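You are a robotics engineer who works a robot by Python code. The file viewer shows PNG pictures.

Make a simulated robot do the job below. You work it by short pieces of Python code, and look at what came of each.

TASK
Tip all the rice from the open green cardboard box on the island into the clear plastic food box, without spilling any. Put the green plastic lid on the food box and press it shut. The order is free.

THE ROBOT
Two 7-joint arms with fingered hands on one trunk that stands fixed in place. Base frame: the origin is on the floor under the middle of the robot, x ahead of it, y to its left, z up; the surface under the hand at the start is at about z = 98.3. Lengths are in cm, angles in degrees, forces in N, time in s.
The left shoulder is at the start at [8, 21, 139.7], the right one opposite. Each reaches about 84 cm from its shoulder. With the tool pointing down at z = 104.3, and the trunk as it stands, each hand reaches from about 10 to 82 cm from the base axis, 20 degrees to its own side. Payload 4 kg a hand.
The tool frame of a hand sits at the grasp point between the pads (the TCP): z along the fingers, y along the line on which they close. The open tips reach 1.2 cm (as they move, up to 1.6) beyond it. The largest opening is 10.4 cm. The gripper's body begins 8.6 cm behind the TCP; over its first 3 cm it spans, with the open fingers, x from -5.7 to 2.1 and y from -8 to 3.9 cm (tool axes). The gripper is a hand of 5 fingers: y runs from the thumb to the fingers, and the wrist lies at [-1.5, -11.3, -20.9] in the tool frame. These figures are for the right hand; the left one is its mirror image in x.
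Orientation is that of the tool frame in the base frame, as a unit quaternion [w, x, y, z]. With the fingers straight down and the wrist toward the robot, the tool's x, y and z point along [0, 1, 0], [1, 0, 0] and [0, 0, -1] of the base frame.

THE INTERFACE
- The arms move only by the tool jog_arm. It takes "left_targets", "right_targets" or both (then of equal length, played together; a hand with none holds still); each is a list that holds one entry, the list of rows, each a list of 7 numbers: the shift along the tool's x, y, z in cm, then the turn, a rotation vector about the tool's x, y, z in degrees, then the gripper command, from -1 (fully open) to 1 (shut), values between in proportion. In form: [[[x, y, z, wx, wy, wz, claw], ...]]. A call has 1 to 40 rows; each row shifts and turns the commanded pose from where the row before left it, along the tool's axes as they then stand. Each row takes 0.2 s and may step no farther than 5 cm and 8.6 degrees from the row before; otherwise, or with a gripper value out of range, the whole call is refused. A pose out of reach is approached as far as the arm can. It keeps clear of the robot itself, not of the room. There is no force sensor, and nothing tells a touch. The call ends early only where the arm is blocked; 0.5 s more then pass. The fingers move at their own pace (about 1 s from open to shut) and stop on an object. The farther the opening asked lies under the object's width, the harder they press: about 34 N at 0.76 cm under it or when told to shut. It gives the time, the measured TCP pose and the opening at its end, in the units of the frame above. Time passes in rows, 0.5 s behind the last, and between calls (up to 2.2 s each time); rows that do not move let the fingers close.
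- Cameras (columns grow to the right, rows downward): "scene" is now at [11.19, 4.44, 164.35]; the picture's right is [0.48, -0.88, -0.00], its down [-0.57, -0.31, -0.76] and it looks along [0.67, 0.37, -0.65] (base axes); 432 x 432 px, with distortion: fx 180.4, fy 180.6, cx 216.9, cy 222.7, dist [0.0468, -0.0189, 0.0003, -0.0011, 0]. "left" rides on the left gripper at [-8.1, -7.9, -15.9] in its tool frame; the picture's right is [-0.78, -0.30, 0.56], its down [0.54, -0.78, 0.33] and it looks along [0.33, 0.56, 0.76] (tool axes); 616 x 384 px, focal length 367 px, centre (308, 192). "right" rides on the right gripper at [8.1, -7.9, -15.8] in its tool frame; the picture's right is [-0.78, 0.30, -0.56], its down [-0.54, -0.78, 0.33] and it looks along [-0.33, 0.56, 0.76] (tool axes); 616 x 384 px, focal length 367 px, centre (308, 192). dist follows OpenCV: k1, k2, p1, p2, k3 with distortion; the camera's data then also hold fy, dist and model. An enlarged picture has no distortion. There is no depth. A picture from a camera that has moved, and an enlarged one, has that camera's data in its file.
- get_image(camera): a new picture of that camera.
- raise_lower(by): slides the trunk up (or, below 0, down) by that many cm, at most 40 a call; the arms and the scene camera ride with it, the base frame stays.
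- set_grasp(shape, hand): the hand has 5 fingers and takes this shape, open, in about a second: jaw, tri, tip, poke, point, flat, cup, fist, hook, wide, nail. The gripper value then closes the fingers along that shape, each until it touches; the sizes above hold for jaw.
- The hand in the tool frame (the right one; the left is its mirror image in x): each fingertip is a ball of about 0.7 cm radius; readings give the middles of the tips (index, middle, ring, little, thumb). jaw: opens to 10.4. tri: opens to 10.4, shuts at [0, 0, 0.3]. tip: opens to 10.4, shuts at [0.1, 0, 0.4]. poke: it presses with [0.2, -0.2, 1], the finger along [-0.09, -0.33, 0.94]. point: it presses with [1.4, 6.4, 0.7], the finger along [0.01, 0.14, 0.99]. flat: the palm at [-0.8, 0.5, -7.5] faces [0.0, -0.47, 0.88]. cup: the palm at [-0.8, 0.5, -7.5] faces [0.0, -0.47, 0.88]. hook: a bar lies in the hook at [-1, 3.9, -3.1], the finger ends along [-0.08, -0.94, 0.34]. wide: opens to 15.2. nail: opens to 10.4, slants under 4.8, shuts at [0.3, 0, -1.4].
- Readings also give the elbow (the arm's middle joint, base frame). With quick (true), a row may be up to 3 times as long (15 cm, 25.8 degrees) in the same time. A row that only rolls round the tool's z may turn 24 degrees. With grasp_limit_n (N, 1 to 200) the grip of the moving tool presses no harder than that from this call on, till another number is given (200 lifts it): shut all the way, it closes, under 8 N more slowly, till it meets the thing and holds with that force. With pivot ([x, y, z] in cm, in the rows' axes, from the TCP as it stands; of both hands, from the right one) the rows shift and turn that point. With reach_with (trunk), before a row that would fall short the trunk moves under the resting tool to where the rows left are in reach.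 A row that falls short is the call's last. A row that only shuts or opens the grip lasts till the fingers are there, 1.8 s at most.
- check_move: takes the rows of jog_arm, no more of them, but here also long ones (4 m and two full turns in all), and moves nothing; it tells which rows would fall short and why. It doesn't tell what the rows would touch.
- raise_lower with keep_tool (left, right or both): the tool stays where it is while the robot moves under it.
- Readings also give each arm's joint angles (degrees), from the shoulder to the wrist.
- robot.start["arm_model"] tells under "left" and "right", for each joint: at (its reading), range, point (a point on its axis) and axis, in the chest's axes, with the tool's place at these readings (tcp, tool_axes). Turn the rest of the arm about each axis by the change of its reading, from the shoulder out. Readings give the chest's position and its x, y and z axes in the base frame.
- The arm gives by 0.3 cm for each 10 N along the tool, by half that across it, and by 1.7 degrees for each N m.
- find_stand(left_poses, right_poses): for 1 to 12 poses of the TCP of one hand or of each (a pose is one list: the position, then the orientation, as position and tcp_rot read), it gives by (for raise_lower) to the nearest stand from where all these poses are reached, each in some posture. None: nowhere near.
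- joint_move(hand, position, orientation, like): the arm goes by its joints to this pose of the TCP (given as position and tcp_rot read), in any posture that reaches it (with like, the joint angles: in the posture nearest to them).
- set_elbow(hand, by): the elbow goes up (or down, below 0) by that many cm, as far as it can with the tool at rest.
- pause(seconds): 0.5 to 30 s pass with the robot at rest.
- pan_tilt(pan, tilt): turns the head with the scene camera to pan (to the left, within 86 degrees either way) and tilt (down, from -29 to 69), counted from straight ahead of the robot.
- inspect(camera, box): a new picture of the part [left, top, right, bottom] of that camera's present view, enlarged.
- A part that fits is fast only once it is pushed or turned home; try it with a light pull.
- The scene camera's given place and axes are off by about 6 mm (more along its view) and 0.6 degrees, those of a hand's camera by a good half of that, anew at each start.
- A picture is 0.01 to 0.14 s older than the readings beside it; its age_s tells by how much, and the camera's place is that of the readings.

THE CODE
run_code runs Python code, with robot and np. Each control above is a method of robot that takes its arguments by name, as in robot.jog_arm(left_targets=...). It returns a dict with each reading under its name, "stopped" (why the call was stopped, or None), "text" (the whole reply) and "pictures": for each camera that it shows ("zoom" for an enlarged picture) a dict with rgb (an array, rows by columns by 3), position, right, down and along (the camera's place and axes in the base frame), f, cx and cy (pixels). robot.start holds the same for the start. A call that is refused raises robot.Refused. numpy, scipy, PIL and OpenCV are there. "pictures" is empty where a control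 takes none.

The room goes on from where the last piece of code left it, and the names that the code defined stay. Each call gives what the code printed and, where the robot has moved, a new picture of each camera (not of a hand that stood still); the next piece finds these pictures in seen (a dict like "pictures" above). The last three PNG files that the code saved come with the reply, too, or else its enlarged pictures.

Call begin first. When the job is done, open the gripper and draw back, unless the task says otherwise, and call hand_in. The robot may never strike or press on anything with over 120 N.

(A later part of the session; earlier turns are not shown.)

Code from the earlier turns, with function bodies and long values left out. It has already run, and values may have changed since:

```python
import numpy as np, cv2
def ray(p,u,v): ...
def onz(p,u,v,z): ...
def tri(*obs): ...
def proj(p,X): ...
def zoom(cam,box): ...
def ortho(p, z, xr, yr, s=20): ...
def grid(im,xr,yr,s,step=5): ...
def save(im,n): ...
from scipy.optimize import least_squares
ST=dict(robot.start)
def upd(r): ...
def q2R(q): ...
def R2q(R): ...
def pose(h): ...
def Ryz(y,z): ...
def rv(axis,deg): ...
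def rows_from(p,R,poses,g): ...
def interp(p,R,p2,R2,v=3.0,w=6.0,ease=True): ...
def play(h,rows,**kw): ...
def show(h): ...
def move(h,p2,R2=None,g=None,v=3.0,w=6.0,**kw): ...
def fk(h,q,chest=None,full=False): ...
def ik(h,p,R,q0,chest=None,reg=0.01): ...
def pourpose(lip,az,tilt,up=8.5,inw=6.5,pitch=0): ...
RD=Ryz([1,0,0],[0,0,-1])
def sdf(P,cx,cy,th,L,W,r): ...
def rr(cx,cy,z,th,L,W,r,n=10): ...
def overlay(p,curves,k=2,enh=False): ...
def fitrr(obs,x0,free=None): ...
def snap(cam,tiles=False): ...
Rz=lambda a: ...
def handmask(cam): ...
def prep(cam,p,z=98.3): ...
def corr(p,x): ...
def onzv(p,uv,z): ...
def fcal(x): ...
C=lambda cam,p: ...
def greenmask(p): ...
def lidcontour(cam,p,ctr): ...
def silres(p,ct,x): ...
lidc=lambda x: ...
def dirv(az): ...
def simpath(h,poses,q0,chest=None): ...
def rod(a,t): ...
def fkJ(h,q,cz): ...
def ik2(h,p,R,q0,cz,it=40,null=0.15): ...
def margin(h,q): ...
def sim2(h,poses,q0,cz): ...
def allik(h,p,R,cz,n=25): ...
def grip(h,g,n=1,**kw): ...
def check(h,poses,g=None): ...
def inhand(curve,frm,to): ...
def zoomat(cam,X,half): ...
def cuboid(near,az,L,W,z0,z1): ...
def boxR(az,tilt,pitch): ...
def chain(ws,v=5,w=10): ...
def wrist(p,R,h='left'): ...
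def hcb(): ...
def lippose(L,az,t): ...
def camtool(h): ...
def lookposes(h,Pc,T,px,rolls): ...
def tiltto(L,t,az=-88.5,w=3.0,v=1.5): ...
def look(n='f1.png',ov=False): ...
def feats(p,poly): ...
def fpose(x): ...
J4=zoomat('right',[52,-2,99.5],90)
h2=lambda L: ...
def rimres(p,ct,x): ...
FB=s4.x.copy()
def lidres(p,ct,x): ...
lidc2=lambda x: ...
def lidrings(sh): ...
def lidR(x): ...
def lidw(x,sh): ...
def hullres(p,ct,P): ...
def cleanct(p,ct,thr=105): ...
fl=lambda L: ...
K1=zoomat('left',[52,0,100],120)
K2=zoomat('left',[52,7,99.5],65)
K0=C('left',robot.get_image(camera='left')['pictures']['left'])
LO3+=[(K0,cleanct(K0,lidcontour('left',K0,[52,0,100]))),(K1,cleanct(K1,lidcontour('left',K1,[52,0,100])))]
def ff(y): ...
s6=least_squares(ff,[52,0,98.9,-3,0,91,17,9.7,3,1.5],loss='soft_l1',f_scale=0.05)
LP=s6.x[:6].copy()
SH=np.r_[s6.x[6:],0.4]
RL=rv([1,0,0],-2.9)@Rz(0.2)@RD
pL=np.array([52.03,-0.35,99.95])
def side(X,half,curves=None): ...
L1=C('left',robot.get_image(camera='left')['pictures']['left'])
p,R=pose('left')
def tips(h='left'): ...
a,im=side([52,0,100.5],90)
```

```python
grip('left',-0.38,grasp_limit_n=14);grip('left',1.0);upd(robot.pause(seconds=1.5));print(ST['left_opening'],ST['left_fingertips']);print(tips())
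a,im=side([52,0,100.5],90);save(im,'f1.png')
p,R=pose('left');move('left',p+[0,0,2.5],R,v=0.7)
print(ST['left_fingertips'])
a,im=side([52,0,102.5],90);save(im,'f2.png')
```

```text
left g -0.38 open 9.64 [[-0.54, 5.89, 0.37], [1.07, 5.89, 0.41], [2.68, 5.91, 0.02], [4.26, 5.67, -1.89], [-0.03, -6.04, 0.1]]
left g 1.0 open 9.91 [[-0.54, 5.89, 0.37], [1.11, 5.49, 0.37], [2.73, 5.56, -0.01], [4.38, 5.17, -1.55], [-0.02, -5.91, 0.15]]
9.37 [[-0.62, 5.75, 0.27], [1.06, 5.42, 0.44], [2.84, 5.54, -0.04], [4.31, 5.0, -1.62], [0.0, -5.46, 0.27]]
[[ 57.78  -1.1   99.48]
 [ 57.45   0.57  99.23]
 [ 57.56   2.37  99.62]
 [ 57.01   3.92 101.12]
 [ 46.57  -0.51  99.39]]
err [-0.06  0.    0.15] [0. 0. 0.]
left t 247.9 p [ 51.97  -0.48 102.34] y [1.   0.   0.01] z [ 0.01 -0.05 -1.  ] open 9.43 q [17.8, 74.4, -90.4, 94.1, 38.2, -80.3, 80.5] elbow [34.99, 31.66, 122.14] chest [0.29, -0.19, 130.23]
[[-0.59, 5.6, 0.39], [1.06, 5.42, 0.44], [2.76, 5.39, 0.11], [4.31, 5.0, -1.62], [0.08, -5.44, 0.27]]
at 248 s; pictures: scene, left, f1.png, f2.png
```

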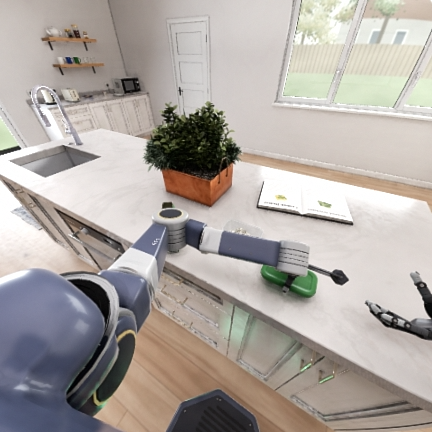

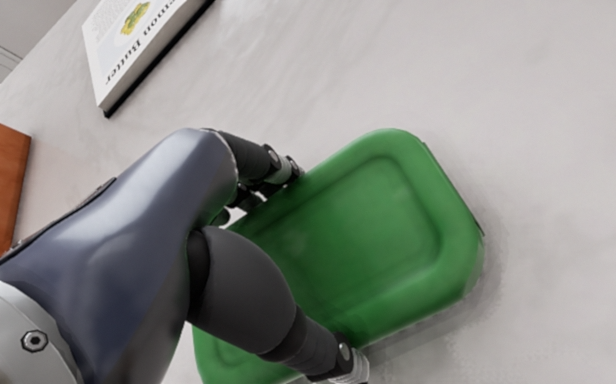

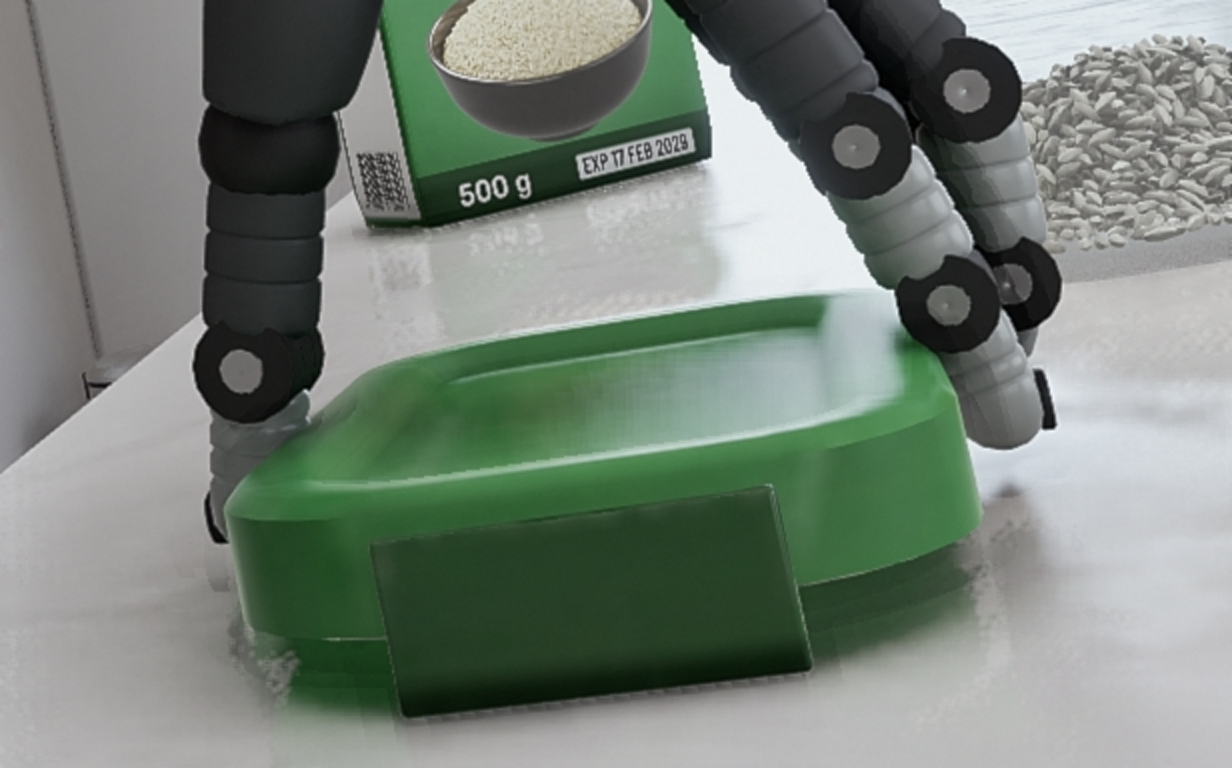

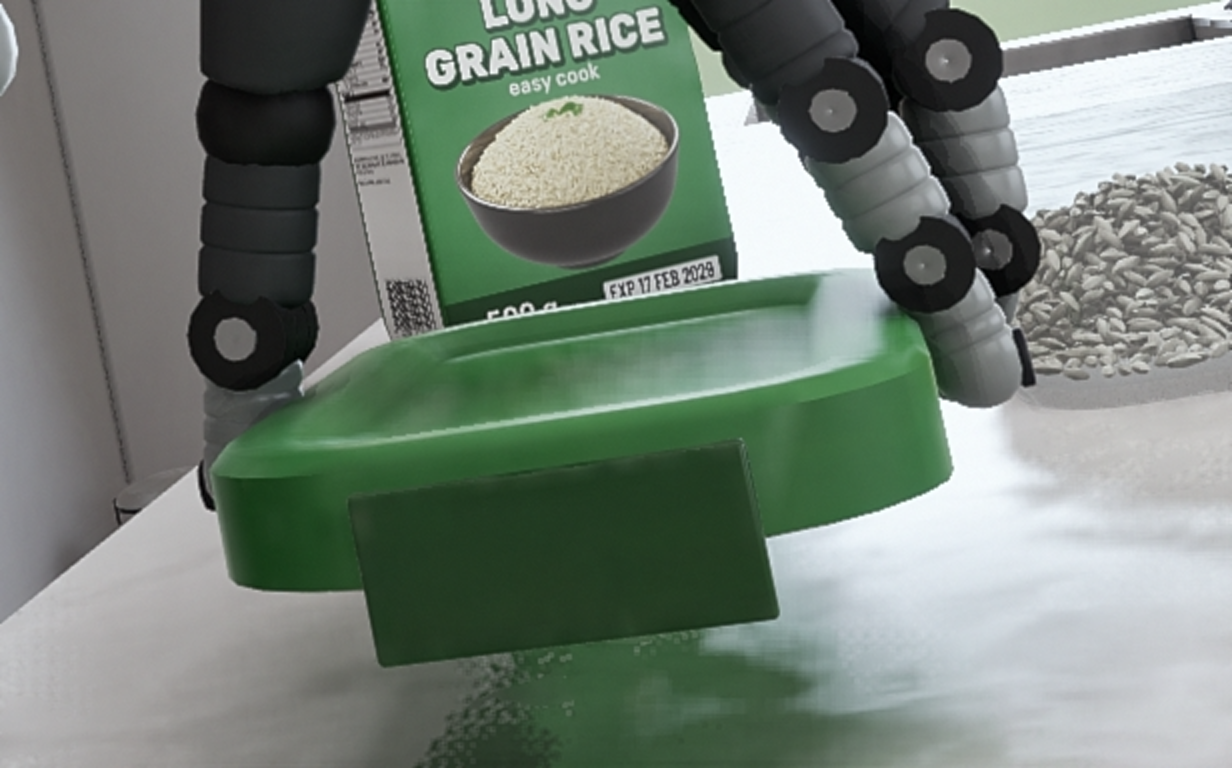

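```python
move('left',[54,8,116],RD,v=2.5,w=5)
M1,im=side([54,8,116],90);save(im,'f1.png');pM1=pose('left')
ML1=C('left',robot.get_image(camera='left')['pictures']['left'])
move('left',[54,8,114],Rz(-55)@RD,v=2.5,w=7)
M2,im=side([54,8,114],90);save(im,'f2.png');pM2=pose('left')
ML2=C('left',robot.get_image(camera='left')['pictures']['left'])
print(ST['left_fingertips'])
```

```text
err [-0.07  0.03 -0.09] [ 0.24 -0.08  0.24]
left t 250.0 p [ 53.93   8.03 115.91] y [1. 0. 0.] z [ 0.  0. -1.] open 9.49 q [29.2, 90.7, -76.2, 97.1, 58.2, -88.6, 64.7] elbow [33.27, 37.41, 130.06] chest [0.32, -0.09, 130.13]
err [-0.03 -0.06  0.11] [-0.14  0.07 -0.2 ]
left t 252.4 p [ 53.97   7.94 114.11] y [ 0.57 -0.82  0.  ] z [-0. -0. -1.] open 9.49 q [36.8, 81.5, -70.1, 86.7, 85.3, -72.3, -8.4] elbow [30.58, 40.25, 124.61] chest [0.29, -0.03, 130.03]
[[-0.57, 5.69, 0.27], [1.06, 5.42, 0.44], [2.85, 5.44, 0.07], [4.31, 5.0, -1.62], [0.03, -5.54, 0.32]]
at 252 s; pictures: scene, left, f1.png, f2.png
```

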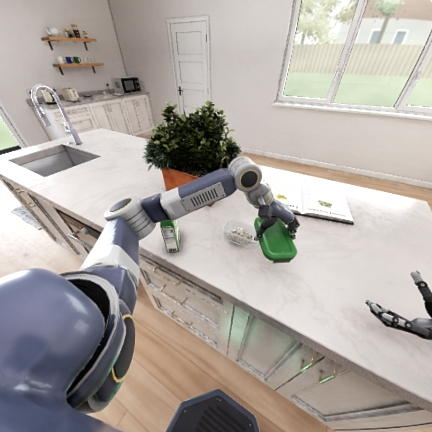

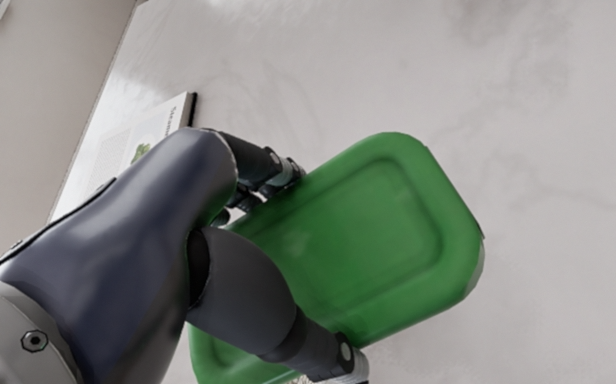

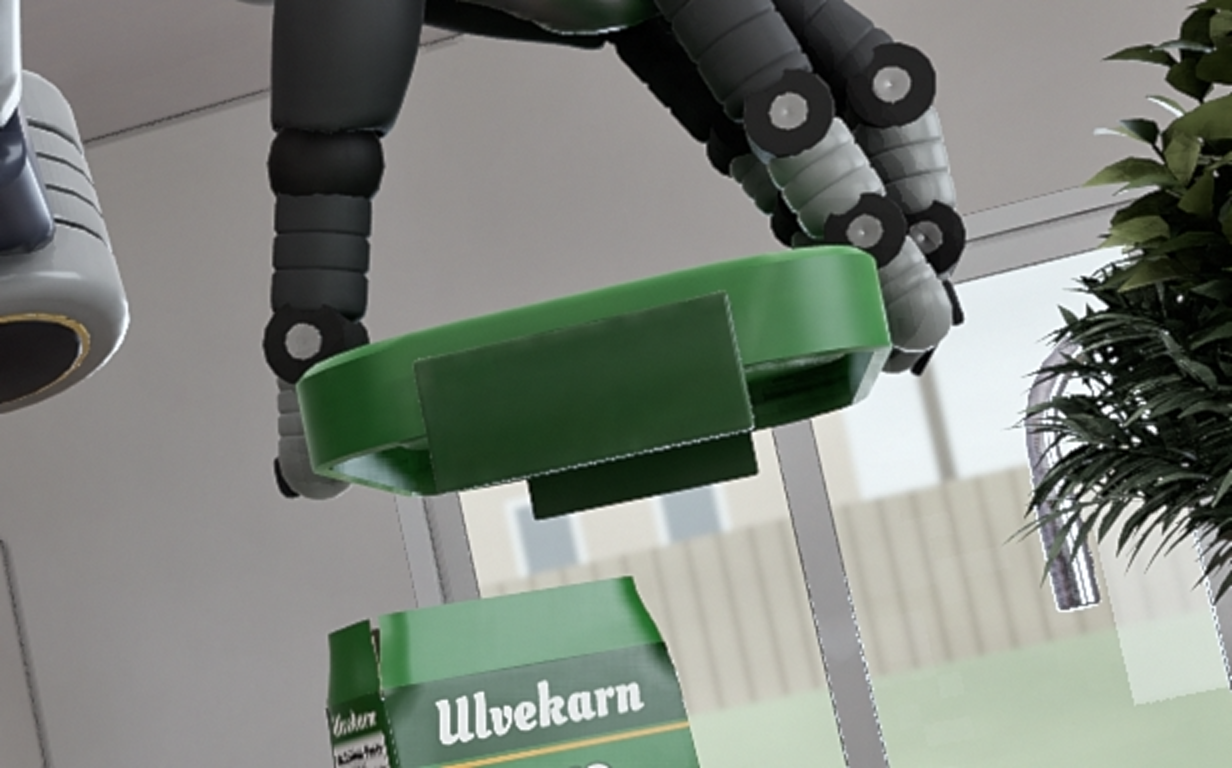

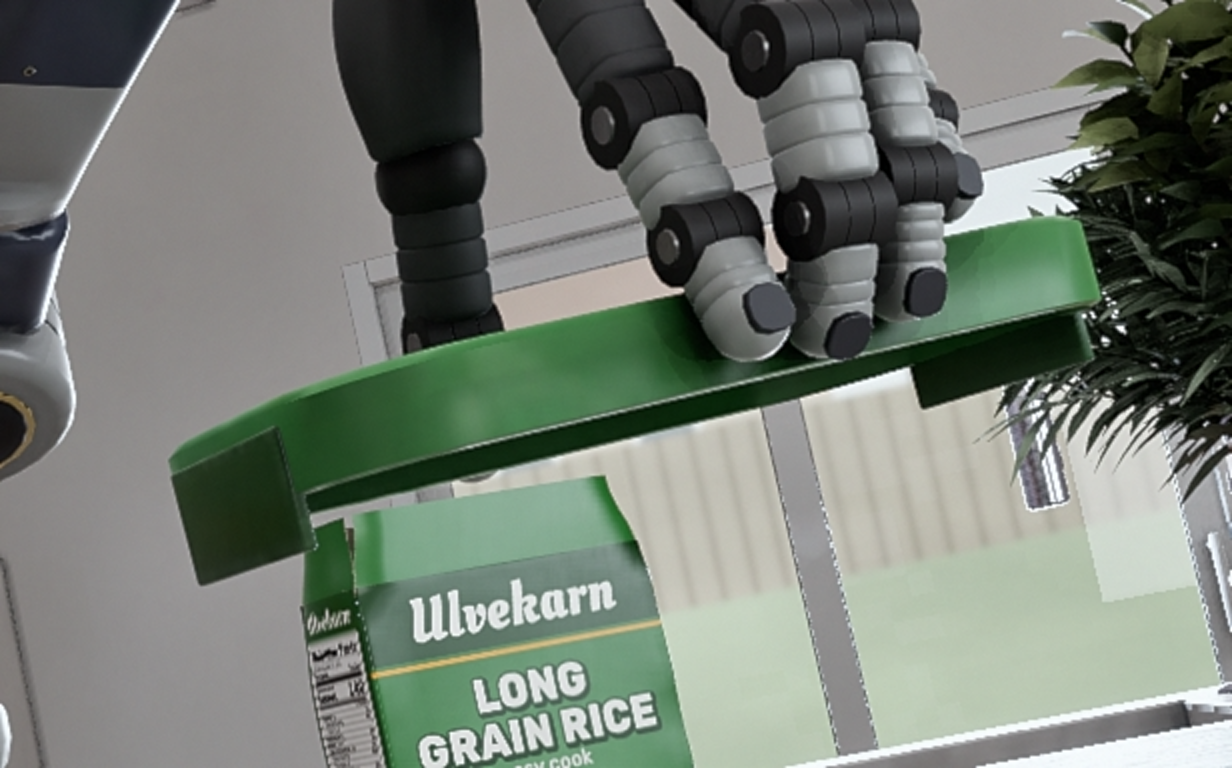

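```python
# local lid x points to base +y (yaw 90); local y to base -x
def tabs(t):
    a,w,zb,zt=t
    return {'ntl':[-a,w,zt],'ntr':[-a,-w,zt],'nbl':[-a,w,zb],'nbr':[-a,-w,zb],'fbl':[a,w,zb],'fbr':[a,-w,zb]}
T1=dict(zip(['ntl','ntr','nbl','nbr','fbl','fbr'],fl([(415,361),(727,292),(437,491),(754,430),(535,519),(758,474)])))
T2=dict(zip(['ntl','ntr','nbl','nbr','fbl','fbr'],fl([(170,477),(277,426),(200,585),(315,549),(922,407),(1094,358)])))
Sl1=fl([(299,385),(311,455),(320,474),(370,488),(420,496),(790,422),(860,402),(891,345),(878,268),(860,250),(825,247),(760,257),(600,291),(430,328),(350,350),(315,367)])
Sl2=fl([(185,445),(270,400),(340,372),(500,330),(680,292),(960,229),(1040,217),(1080,220),(1099,300),(400,488),(600,440),(800,395),(900,370)])
def allct(p,thr=105):
    g=cv2.resize(greenmask(p).astype(np.float32),None,fx=3,fy=3,interpolation=cv2.INTER_LINEAR)
    cs,_=cv2.findContours((g>0.16).astype(np.uint8),cv2.RETR_EXTERNAL,cv2.CHAIN_APPROX_NONE)
    c=np.vstack([c[:,0] for c in cs if cv2.contourArea(c)>5000]);c=(c+0.5)/3-0.5
    ok=(c[:,0]>2)&(c[:,0]<p['rgb'].shape[1]-3)&(c[:,1]>2)&(c[:,1]<p['rgb'].shape[0]-3)
    return cleanct(p,c[ok][::12],thr)
def toW(P,x,ps):  # lid-local -> world; x = lid pose as if the hand stood at origin with RD
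    Q=np.array(P,float)@lidR(x).T+x[:3];return Q@RD@ps[1].T+ps[0]
def near_hull(p,ct,P,d=0.6): return ct[abs(hullres(p,ct,P))<d]
x0=np.array([0,0.4,-0.8,0,0,90.])
cts=[near_hull(ML,allct(ML),toW(np.vstack(lidrings(SH)),x0,pm)) for ML,pm in((ML1,pM1),(ML2,pM2))]
def fh(y):
    out=[];sh=np.r_[SH[:3],y[16:18]]
    for x,M_,T,Sl,ML,ct,pm in((y[:6],M1,T1,Sl1,ML1,cts[0],pM1),(y[6:12],M2,T2,Sl2,ML2,cts[1],pM2)):
        tb=tabs(y[12:16]);P=toW(np.vstack(lidrings(sh)),x,pm)
        out+=[((proj(M_,toW([tb[k] for k in T],x,pm))-np.array([T[k] for k in T]))*48/M_['f']).ravel()*2,hullres(M_,Sl,P)*2,hullres(ML,ct,P)*0.7]
    return np.concatenate(out)
s7=least_squares(fh,np.r_[x0,x0,8.65,2.5,-1,1.15,1.4,0.4],loss='soft_l1',f_scale=0.08);print(s7.x[:6],s7.x[6:12],s7.x[12:],np.median(abs(s7.fun)),[len(c) for c in cts])
TB=s7.x[12:16];SH=np.r_[SH[:3],s7.x[16:18]];XH=s7.x[6:12].copy()
def lidcurves(x,ps):
    a,w,zb,zt=TB
    return [toW(c,x,ps) for c in lidrings(SH)[:2]]+[toW([[s*a,w,zb],[s*a,-w,zb],[s*a,-w,zt],[s*a,w,zt]],x,ps) for s in(1,-1)]
save(overlay(M2,lidcurves(XH,pM2))[::-1,::-1].copy(),'f1.png');save(overlay(ML2,lidcurves(XH,pM2)),'f2.png')
```

```text
[ 0.08  0.52 -0.97  3.99  1.88 90.06] [ 0.13  0.56 -1.09  4.08  1.44 90.14] [ 8.4   2.5  -0.95  1.19  1.33  0.42] 0.029418232137873056 [123, 124]
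at 252 s; pictures: f1.png, f2.png
```

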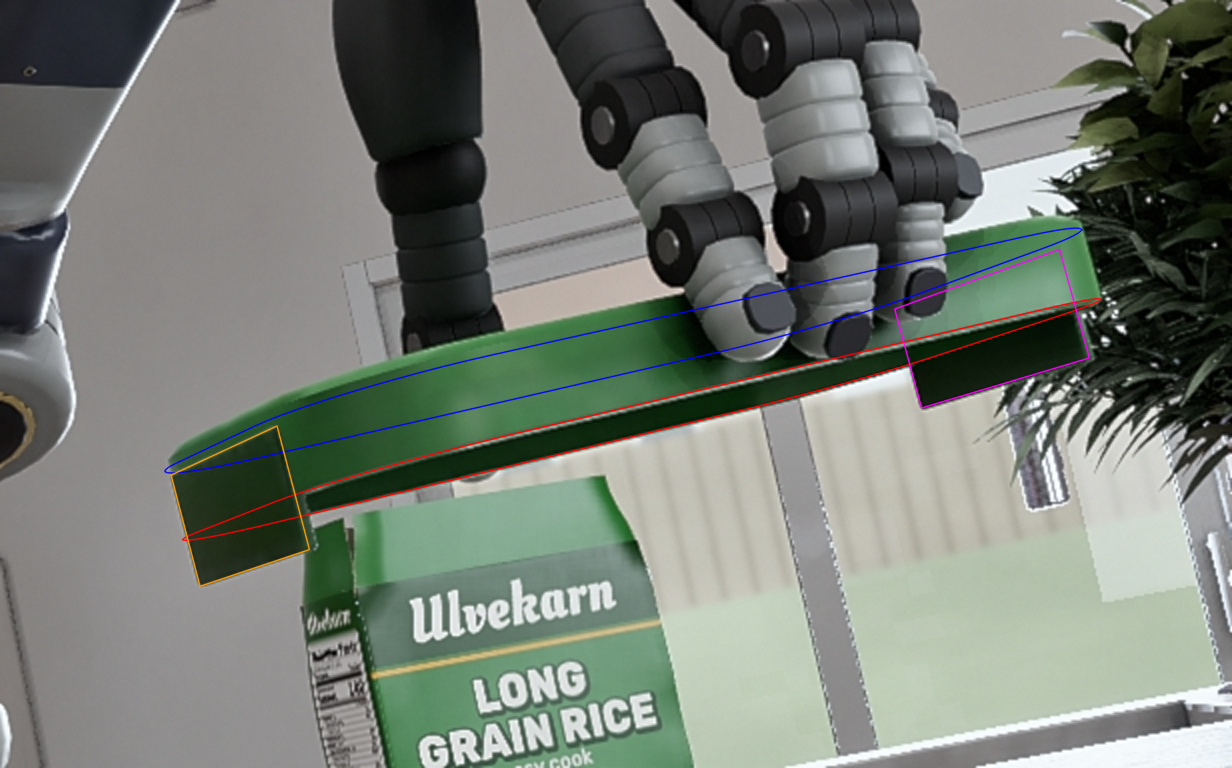

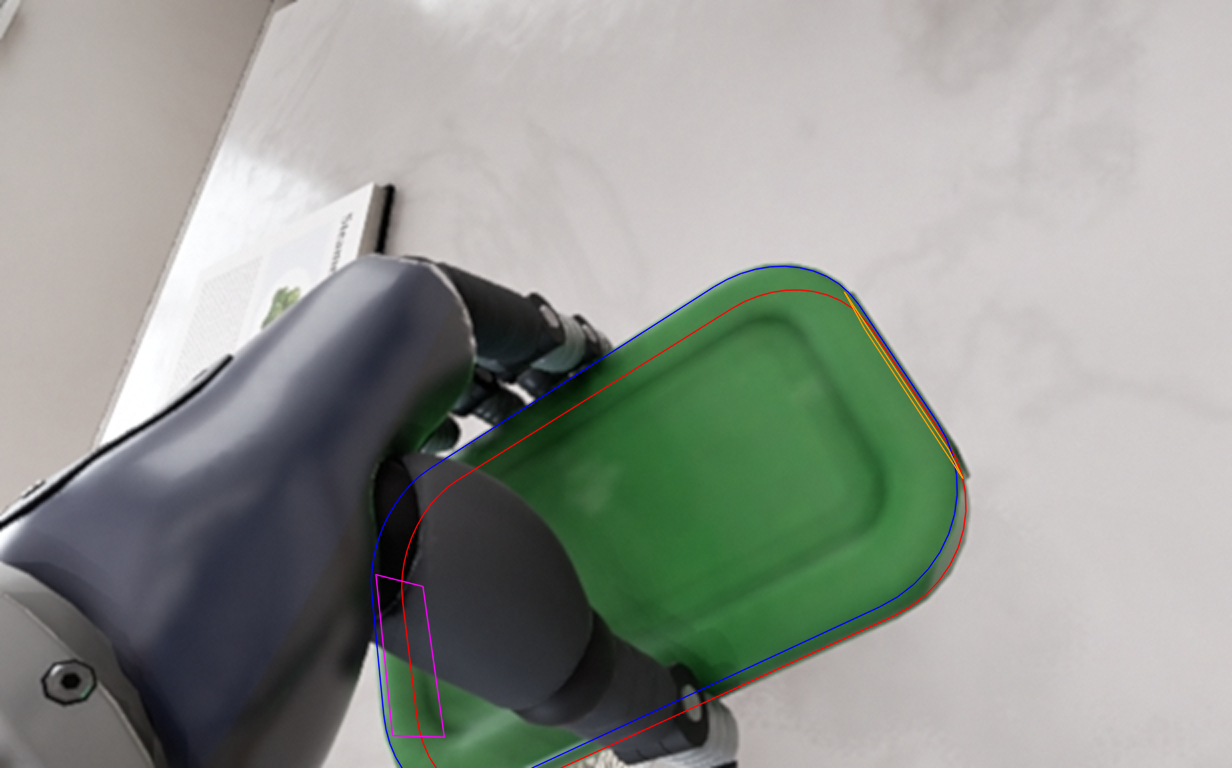

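```python
XH=(s7.x[:6]+2*s7.x[6:12])/3
def handfor(c,yaw,x=None):
    x=XH if x is None else x
    Rw=Rz(yaw)@lidR(x).T   # = R_hand @ RD^T
    return np.array(c)-Rw@x[:3],Rw@RD
p,R=handfor([62.12,21.04,112],91.95);move('left',p,R,v=2.5,w=6)
p,R=lookposes('right',[62.5,-26,107.5],[62.1,21,104],(200,130),[45])[0];print(p,R[:,1],R[:,2])
check('right',[(p,R)]);move('right',p,R,v=3,w=6)
p,R=handfor([62.12,21.04,106.6],91.95);move('left',p,R,v=1.5)
def views(tag=''):
    ps=pose('left');cur=lidcurves(XH,ps)+[rr(*FB)]
    a=zoomat('right',[62.1,15,104],75);b=zoomat('scene',[62.1,21,104],36);c=C('left',robot.get_image(camera='left')['pictures']['left'])
    save(overlay(a,cur)[::-1,::-1].copy(),'f1.png');save(cv2.resize(b['rgb'],None,fx=2,fy=2,interpolation=cv2.INTER_CUBIC),'f2.png');save(overlay(c,cur),'f3.png')
    print('lid at',toW([0,0,0],XH,ps),'normal',(toW([0,0,1],XH,ps)-toW([0,0,0],XH,ps))*57.3)
    return a,b,c,ps
N1=views()
```

```text
err [ 0.11  0.15 -0.13] [-0.03  0.03  0.03]
left t 255.3 p [ 62.1   20.71 112.95] y [1.   0.03 0.03] z [ 0.03 -0.07 -1.  ] open 9.44 q [43.5, 83.1, -74.8, 83.9, 59.0, -72.1, 42.4] elbow [28.07, 42.95, 125.59] chest [0.3, -0.01, 130.01]
[ 58.48  -7.95 113.38] [-0.57  0.52 -0.64] [0.4  0.85 0.34]
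every row is in reach
right fingertips at the last pose, as now bent (base frame): [[55.6, -4.7, 109.4], [54.4, -4.5, 110.6], [53.0, -4.7, 111.6], [51.3, -6.4, 112.1], [61.9, -10.8, 117.2]]
err [-0.2   0.04  0.1 ] [-0.06 -0.35  0.13]
right t 257.4 p [ 58.28  -7.91 113.48] y [-0.57  0.51 -0.64] z [0.39 0.86 0.34] open 10.38 q [42.6, 65.1, -80.9, 57.6, -31.1, 76.8, -50.7] elbow [26.84, -40.85, 117.03] chest [0.28, -0.05, 130.02]
err [ 0.01 -0.02  0.19] [-0.03  0.03  0.03]
left t 259.6 p [ 62.    20.54 107.87] y [1.   0.03 0.03] z [ 0.03 -0.07 -1.  ] open 9.44 q [44.3, 77.4, -79.2, 84.6, 53.5, -67.4, 43.9] elbow [27.7, 42.74, 123.09] chest [0.3, -0.06, 130.04]
lid at [ 62.12  21.02 106.79] normal [ 0.03  0.03 57.3 ]
at 260 s; pictures: scene, right, left, f1.png, f2.png, f3.png
```

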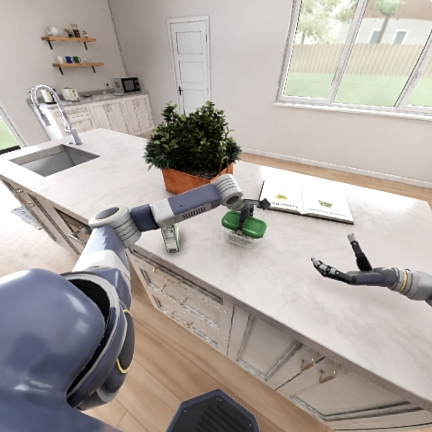

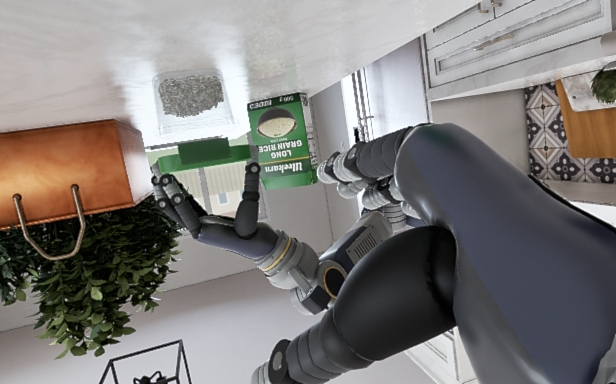

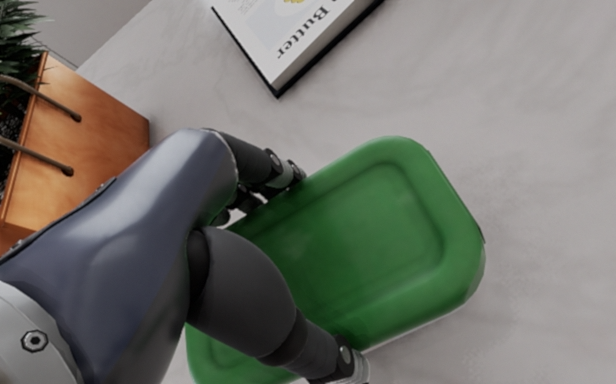

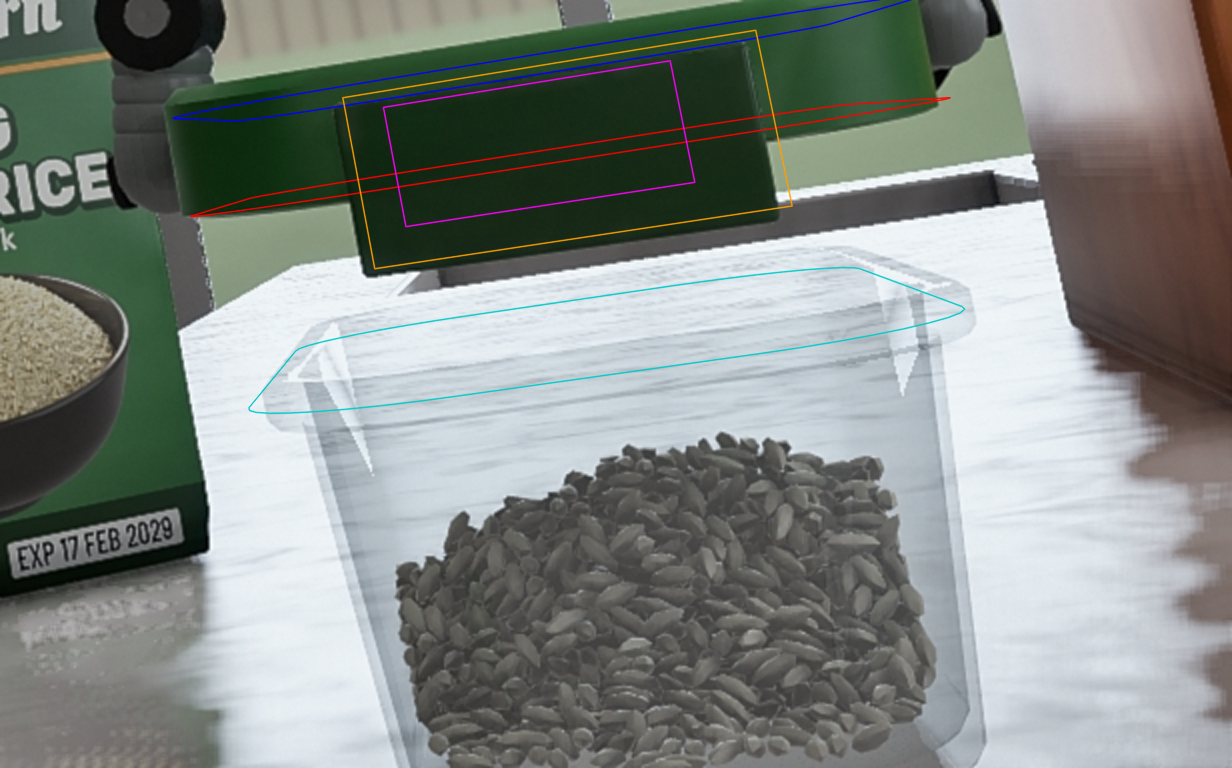

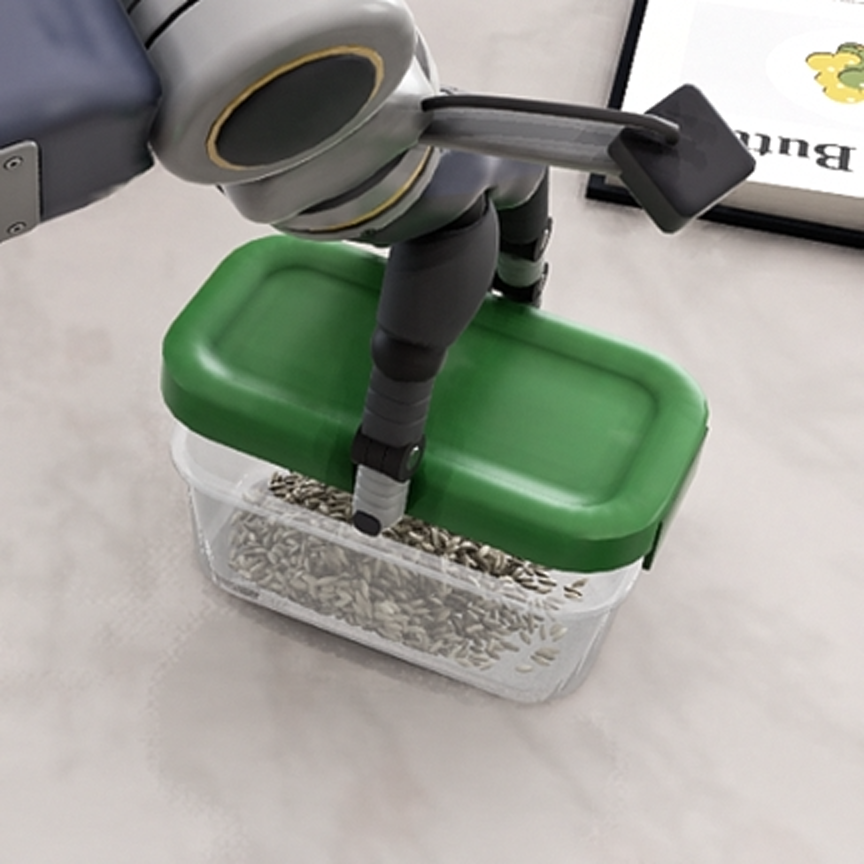

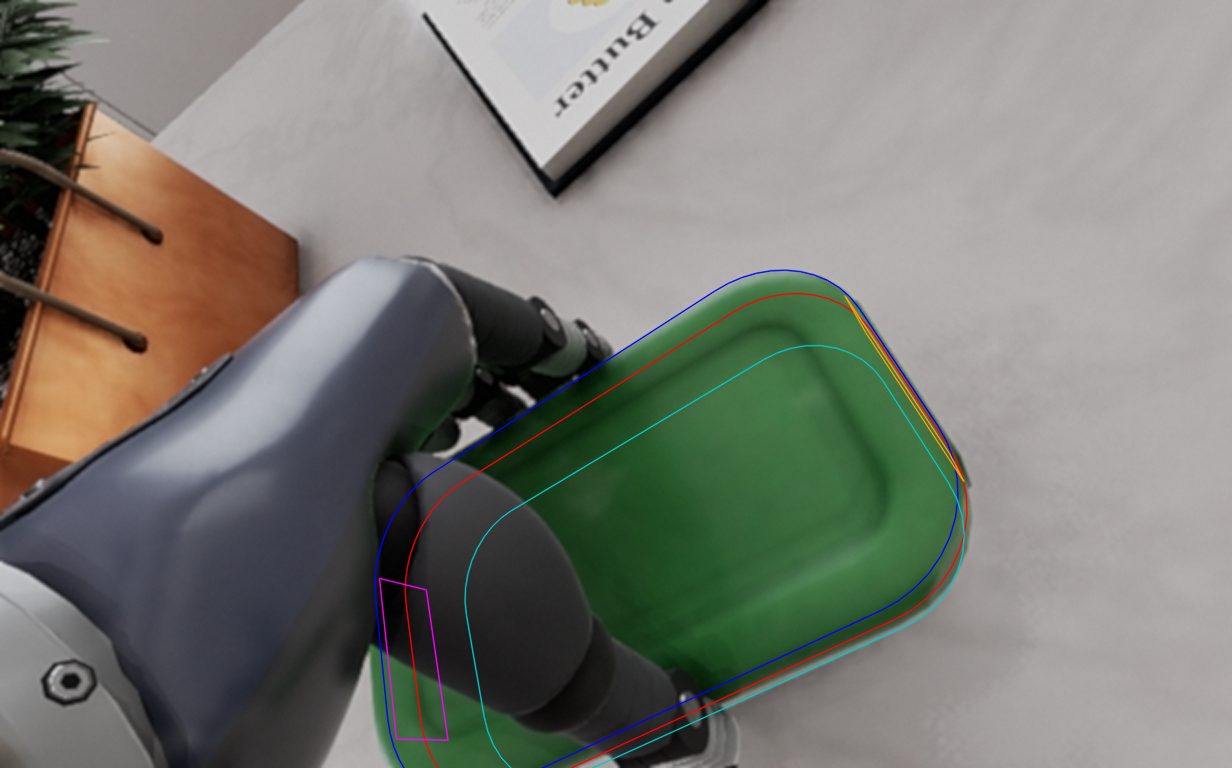

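```python
def refit(N,corners,sil,shift=(0,0)):
    a,b,c,ps=N;T={k:fl([np.array(v)-shift])[0] for k,v in corners.items()};Sl=fl(np.array(sil)-shift)
    ct=near_hull(c,allct(c),toW(np.vstack(lidrings(SH)),XH,ps),0.4);tb=tabs(TB)
    def f(x):
        P=toW(np.vstack(lidrings(SH)),x,ps)
        return np.r_[((proj(a,toW([tb[k] for k in T],x,ps))-np.array([T[k] for k in T]))*40/a['f']).ravel()*2,hullres(a,Sl,P)*2,hullres(c,ct,P)*0.7,(x-XH)/[3,3,3,20,20,20]]
    s=least_squares(f,XH,loss='soft_l1',f_scale=0.08);print('fit',s.x,np.median(abs(s.fun)));return s.x
XH=refit(N1,{'ntl':(334,108),'ntr':(747,43),'nbl':(365,276),'nbr':(781,217)},[(165,105),(180,208),(230,213),(340,203),(800,137),(900,118),(938,103),(925,20),(185,88),(330,63),(500,37),(700,5)])
FC=np.array([62.22,21.04])
p,R=handfor([*FC,105.8],91.95);move('left',p,R,v=0.6,w=1)
N2=views()
```

```text
fit [ 0.06  0.55 -0.92  5.71  2.36 89.52] 0.018392283560068237
err [0.05 0.14 0.01] [ 0.08 -0.05 -0.32]
left t 260.3 p [ 62.19  20.72 106.77] y [1.   0.04 0.04] z [ 0.05 -0.1  -0.99] open 9.44 q [45.1, 75.2, -79.5, 84.4, 52.2, -65.1, 44.1] elbow [27.04, 42.72, 121.93] chest [0.29, -0.04, 130.04]
lid at [ 62.27  21.18 105.81] normal [-0.05 -0.08 57.3 ]
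at 260 s; pictures: scene, left, f1.png, f2.png, f3.png
```

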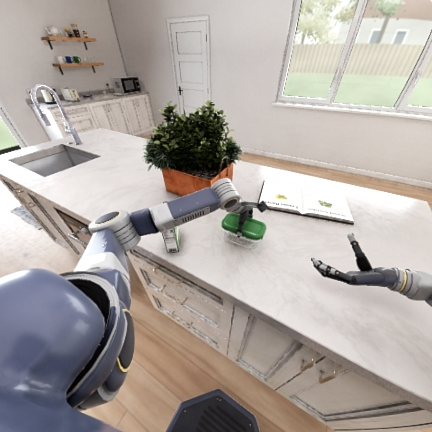

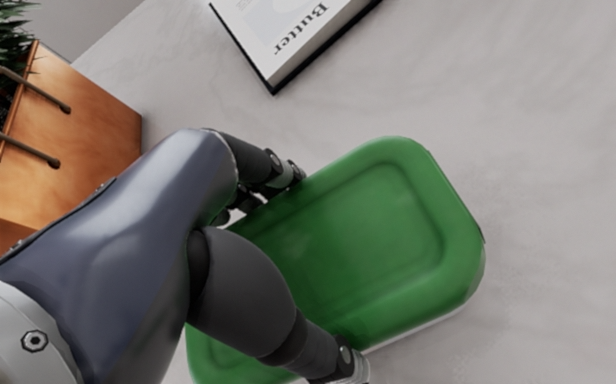

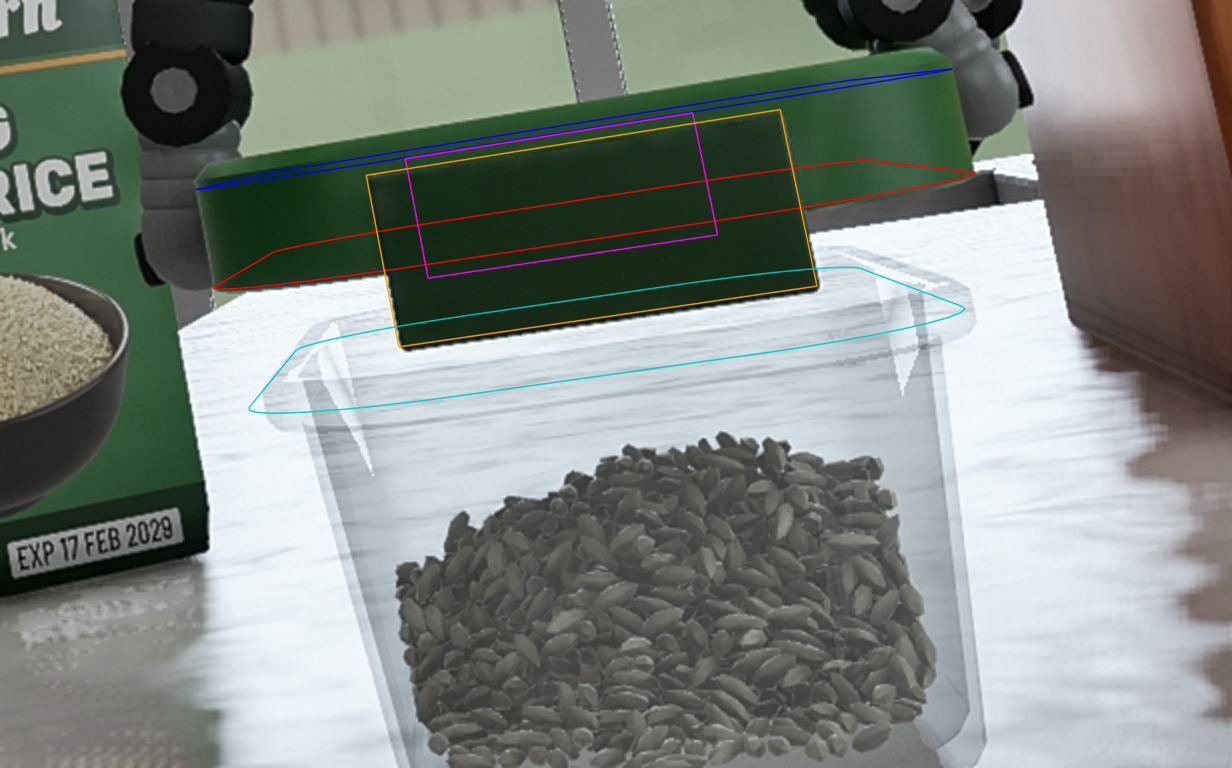

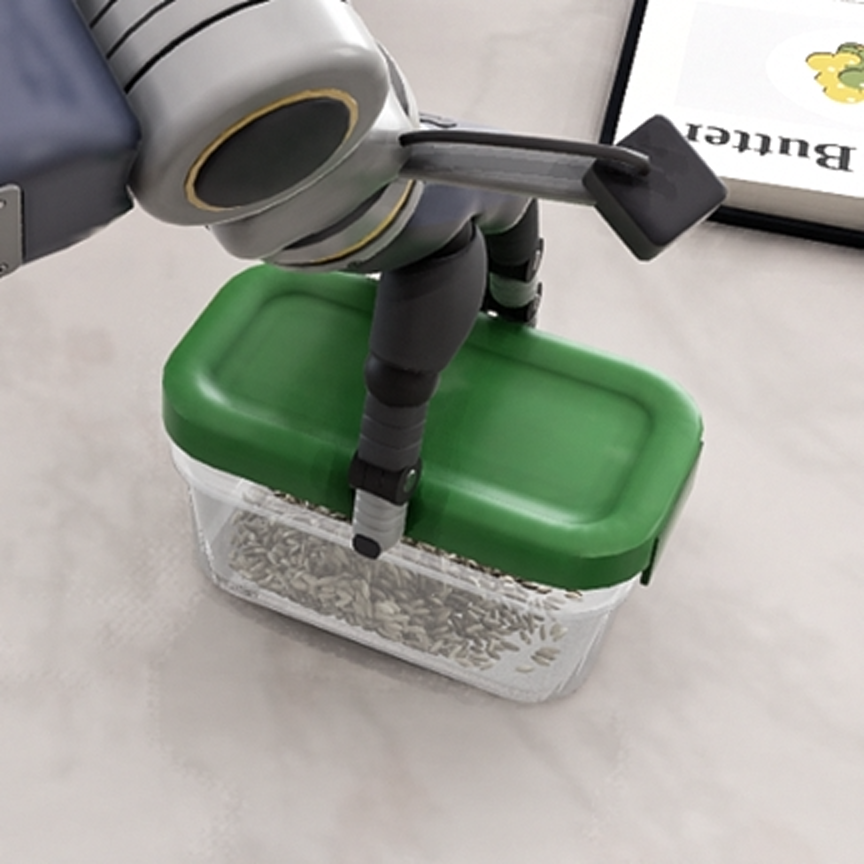

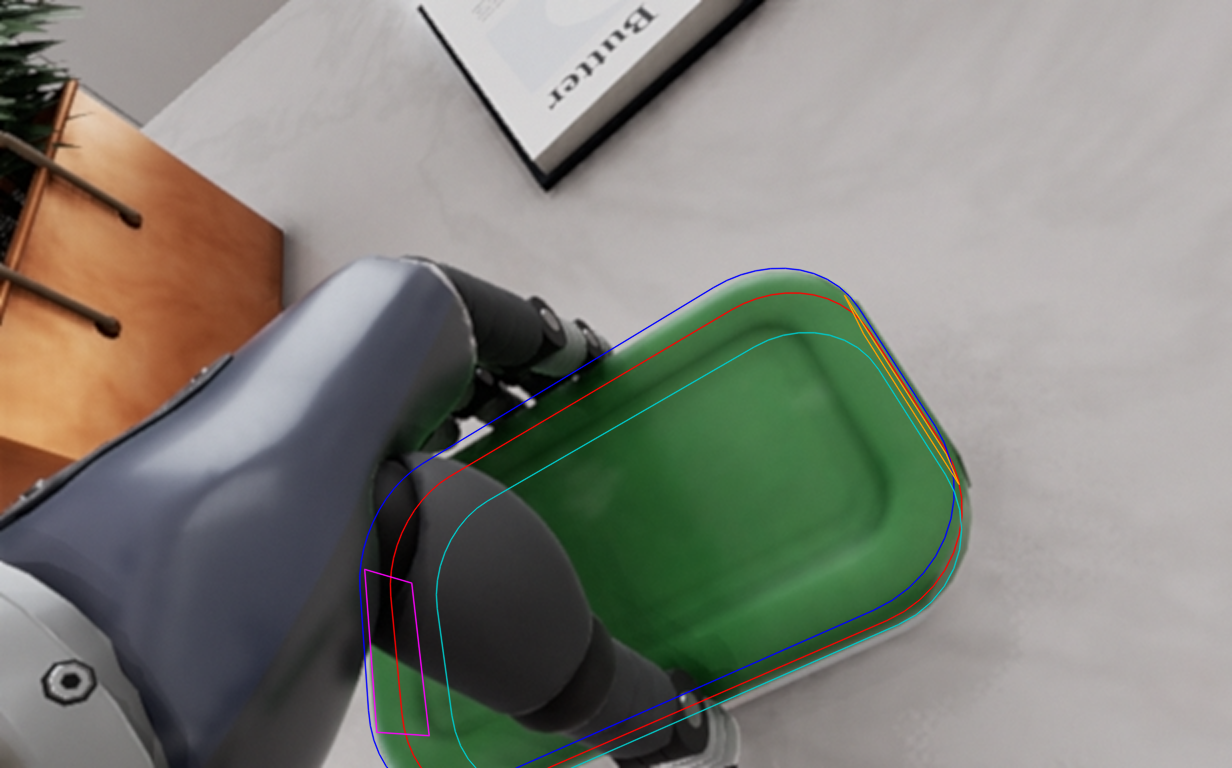

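```python
def views(enh=False):
    upd(robot.pause(seconds=0.5))
    a=zoomat('right',[62.1,15,104],75);b=zoomat('scene',[62.1,21,104],27);c0_=robot.get_image(camera='left')['pictures']['left'];c=C('left',c0_)
    ct,Bt=camtool('left');R=np.stack([c0_['right'],c0_['down'],c0_['along']],1)@Bt.T;ps=(c0_['position']-R@ct,R)
    print('pose from picture',ps[0],'reading',pose('left')[0])
    cur=lidcurves(XH,ps)+[rr(*FB)]
    save(overlay(a,cur)[::-1,::-1].copy(),'f1.png');save(overlay(b,cur[:1]+cur[2:],3),'f2.png');save(overlay(c,cur),'f3.png')
    print('lid at',toW([0,0,0],XH,ps),'normal',(toW([0,0,1],XH,ps)-toW([0,0,0],XH,ps))*57.3)
    return a,b,c,ps
N3=views()
```

```text
pose from picture [ 62.19  20.62 106.64] reading [ 62.2   20.69 106.8 ]
lid at [ 62.27  21.08 105.68] normal [ 0.16 -0.1  57.3 ]
at 261 s; pictures: scene, f1.png, f2.png, f3.png
```

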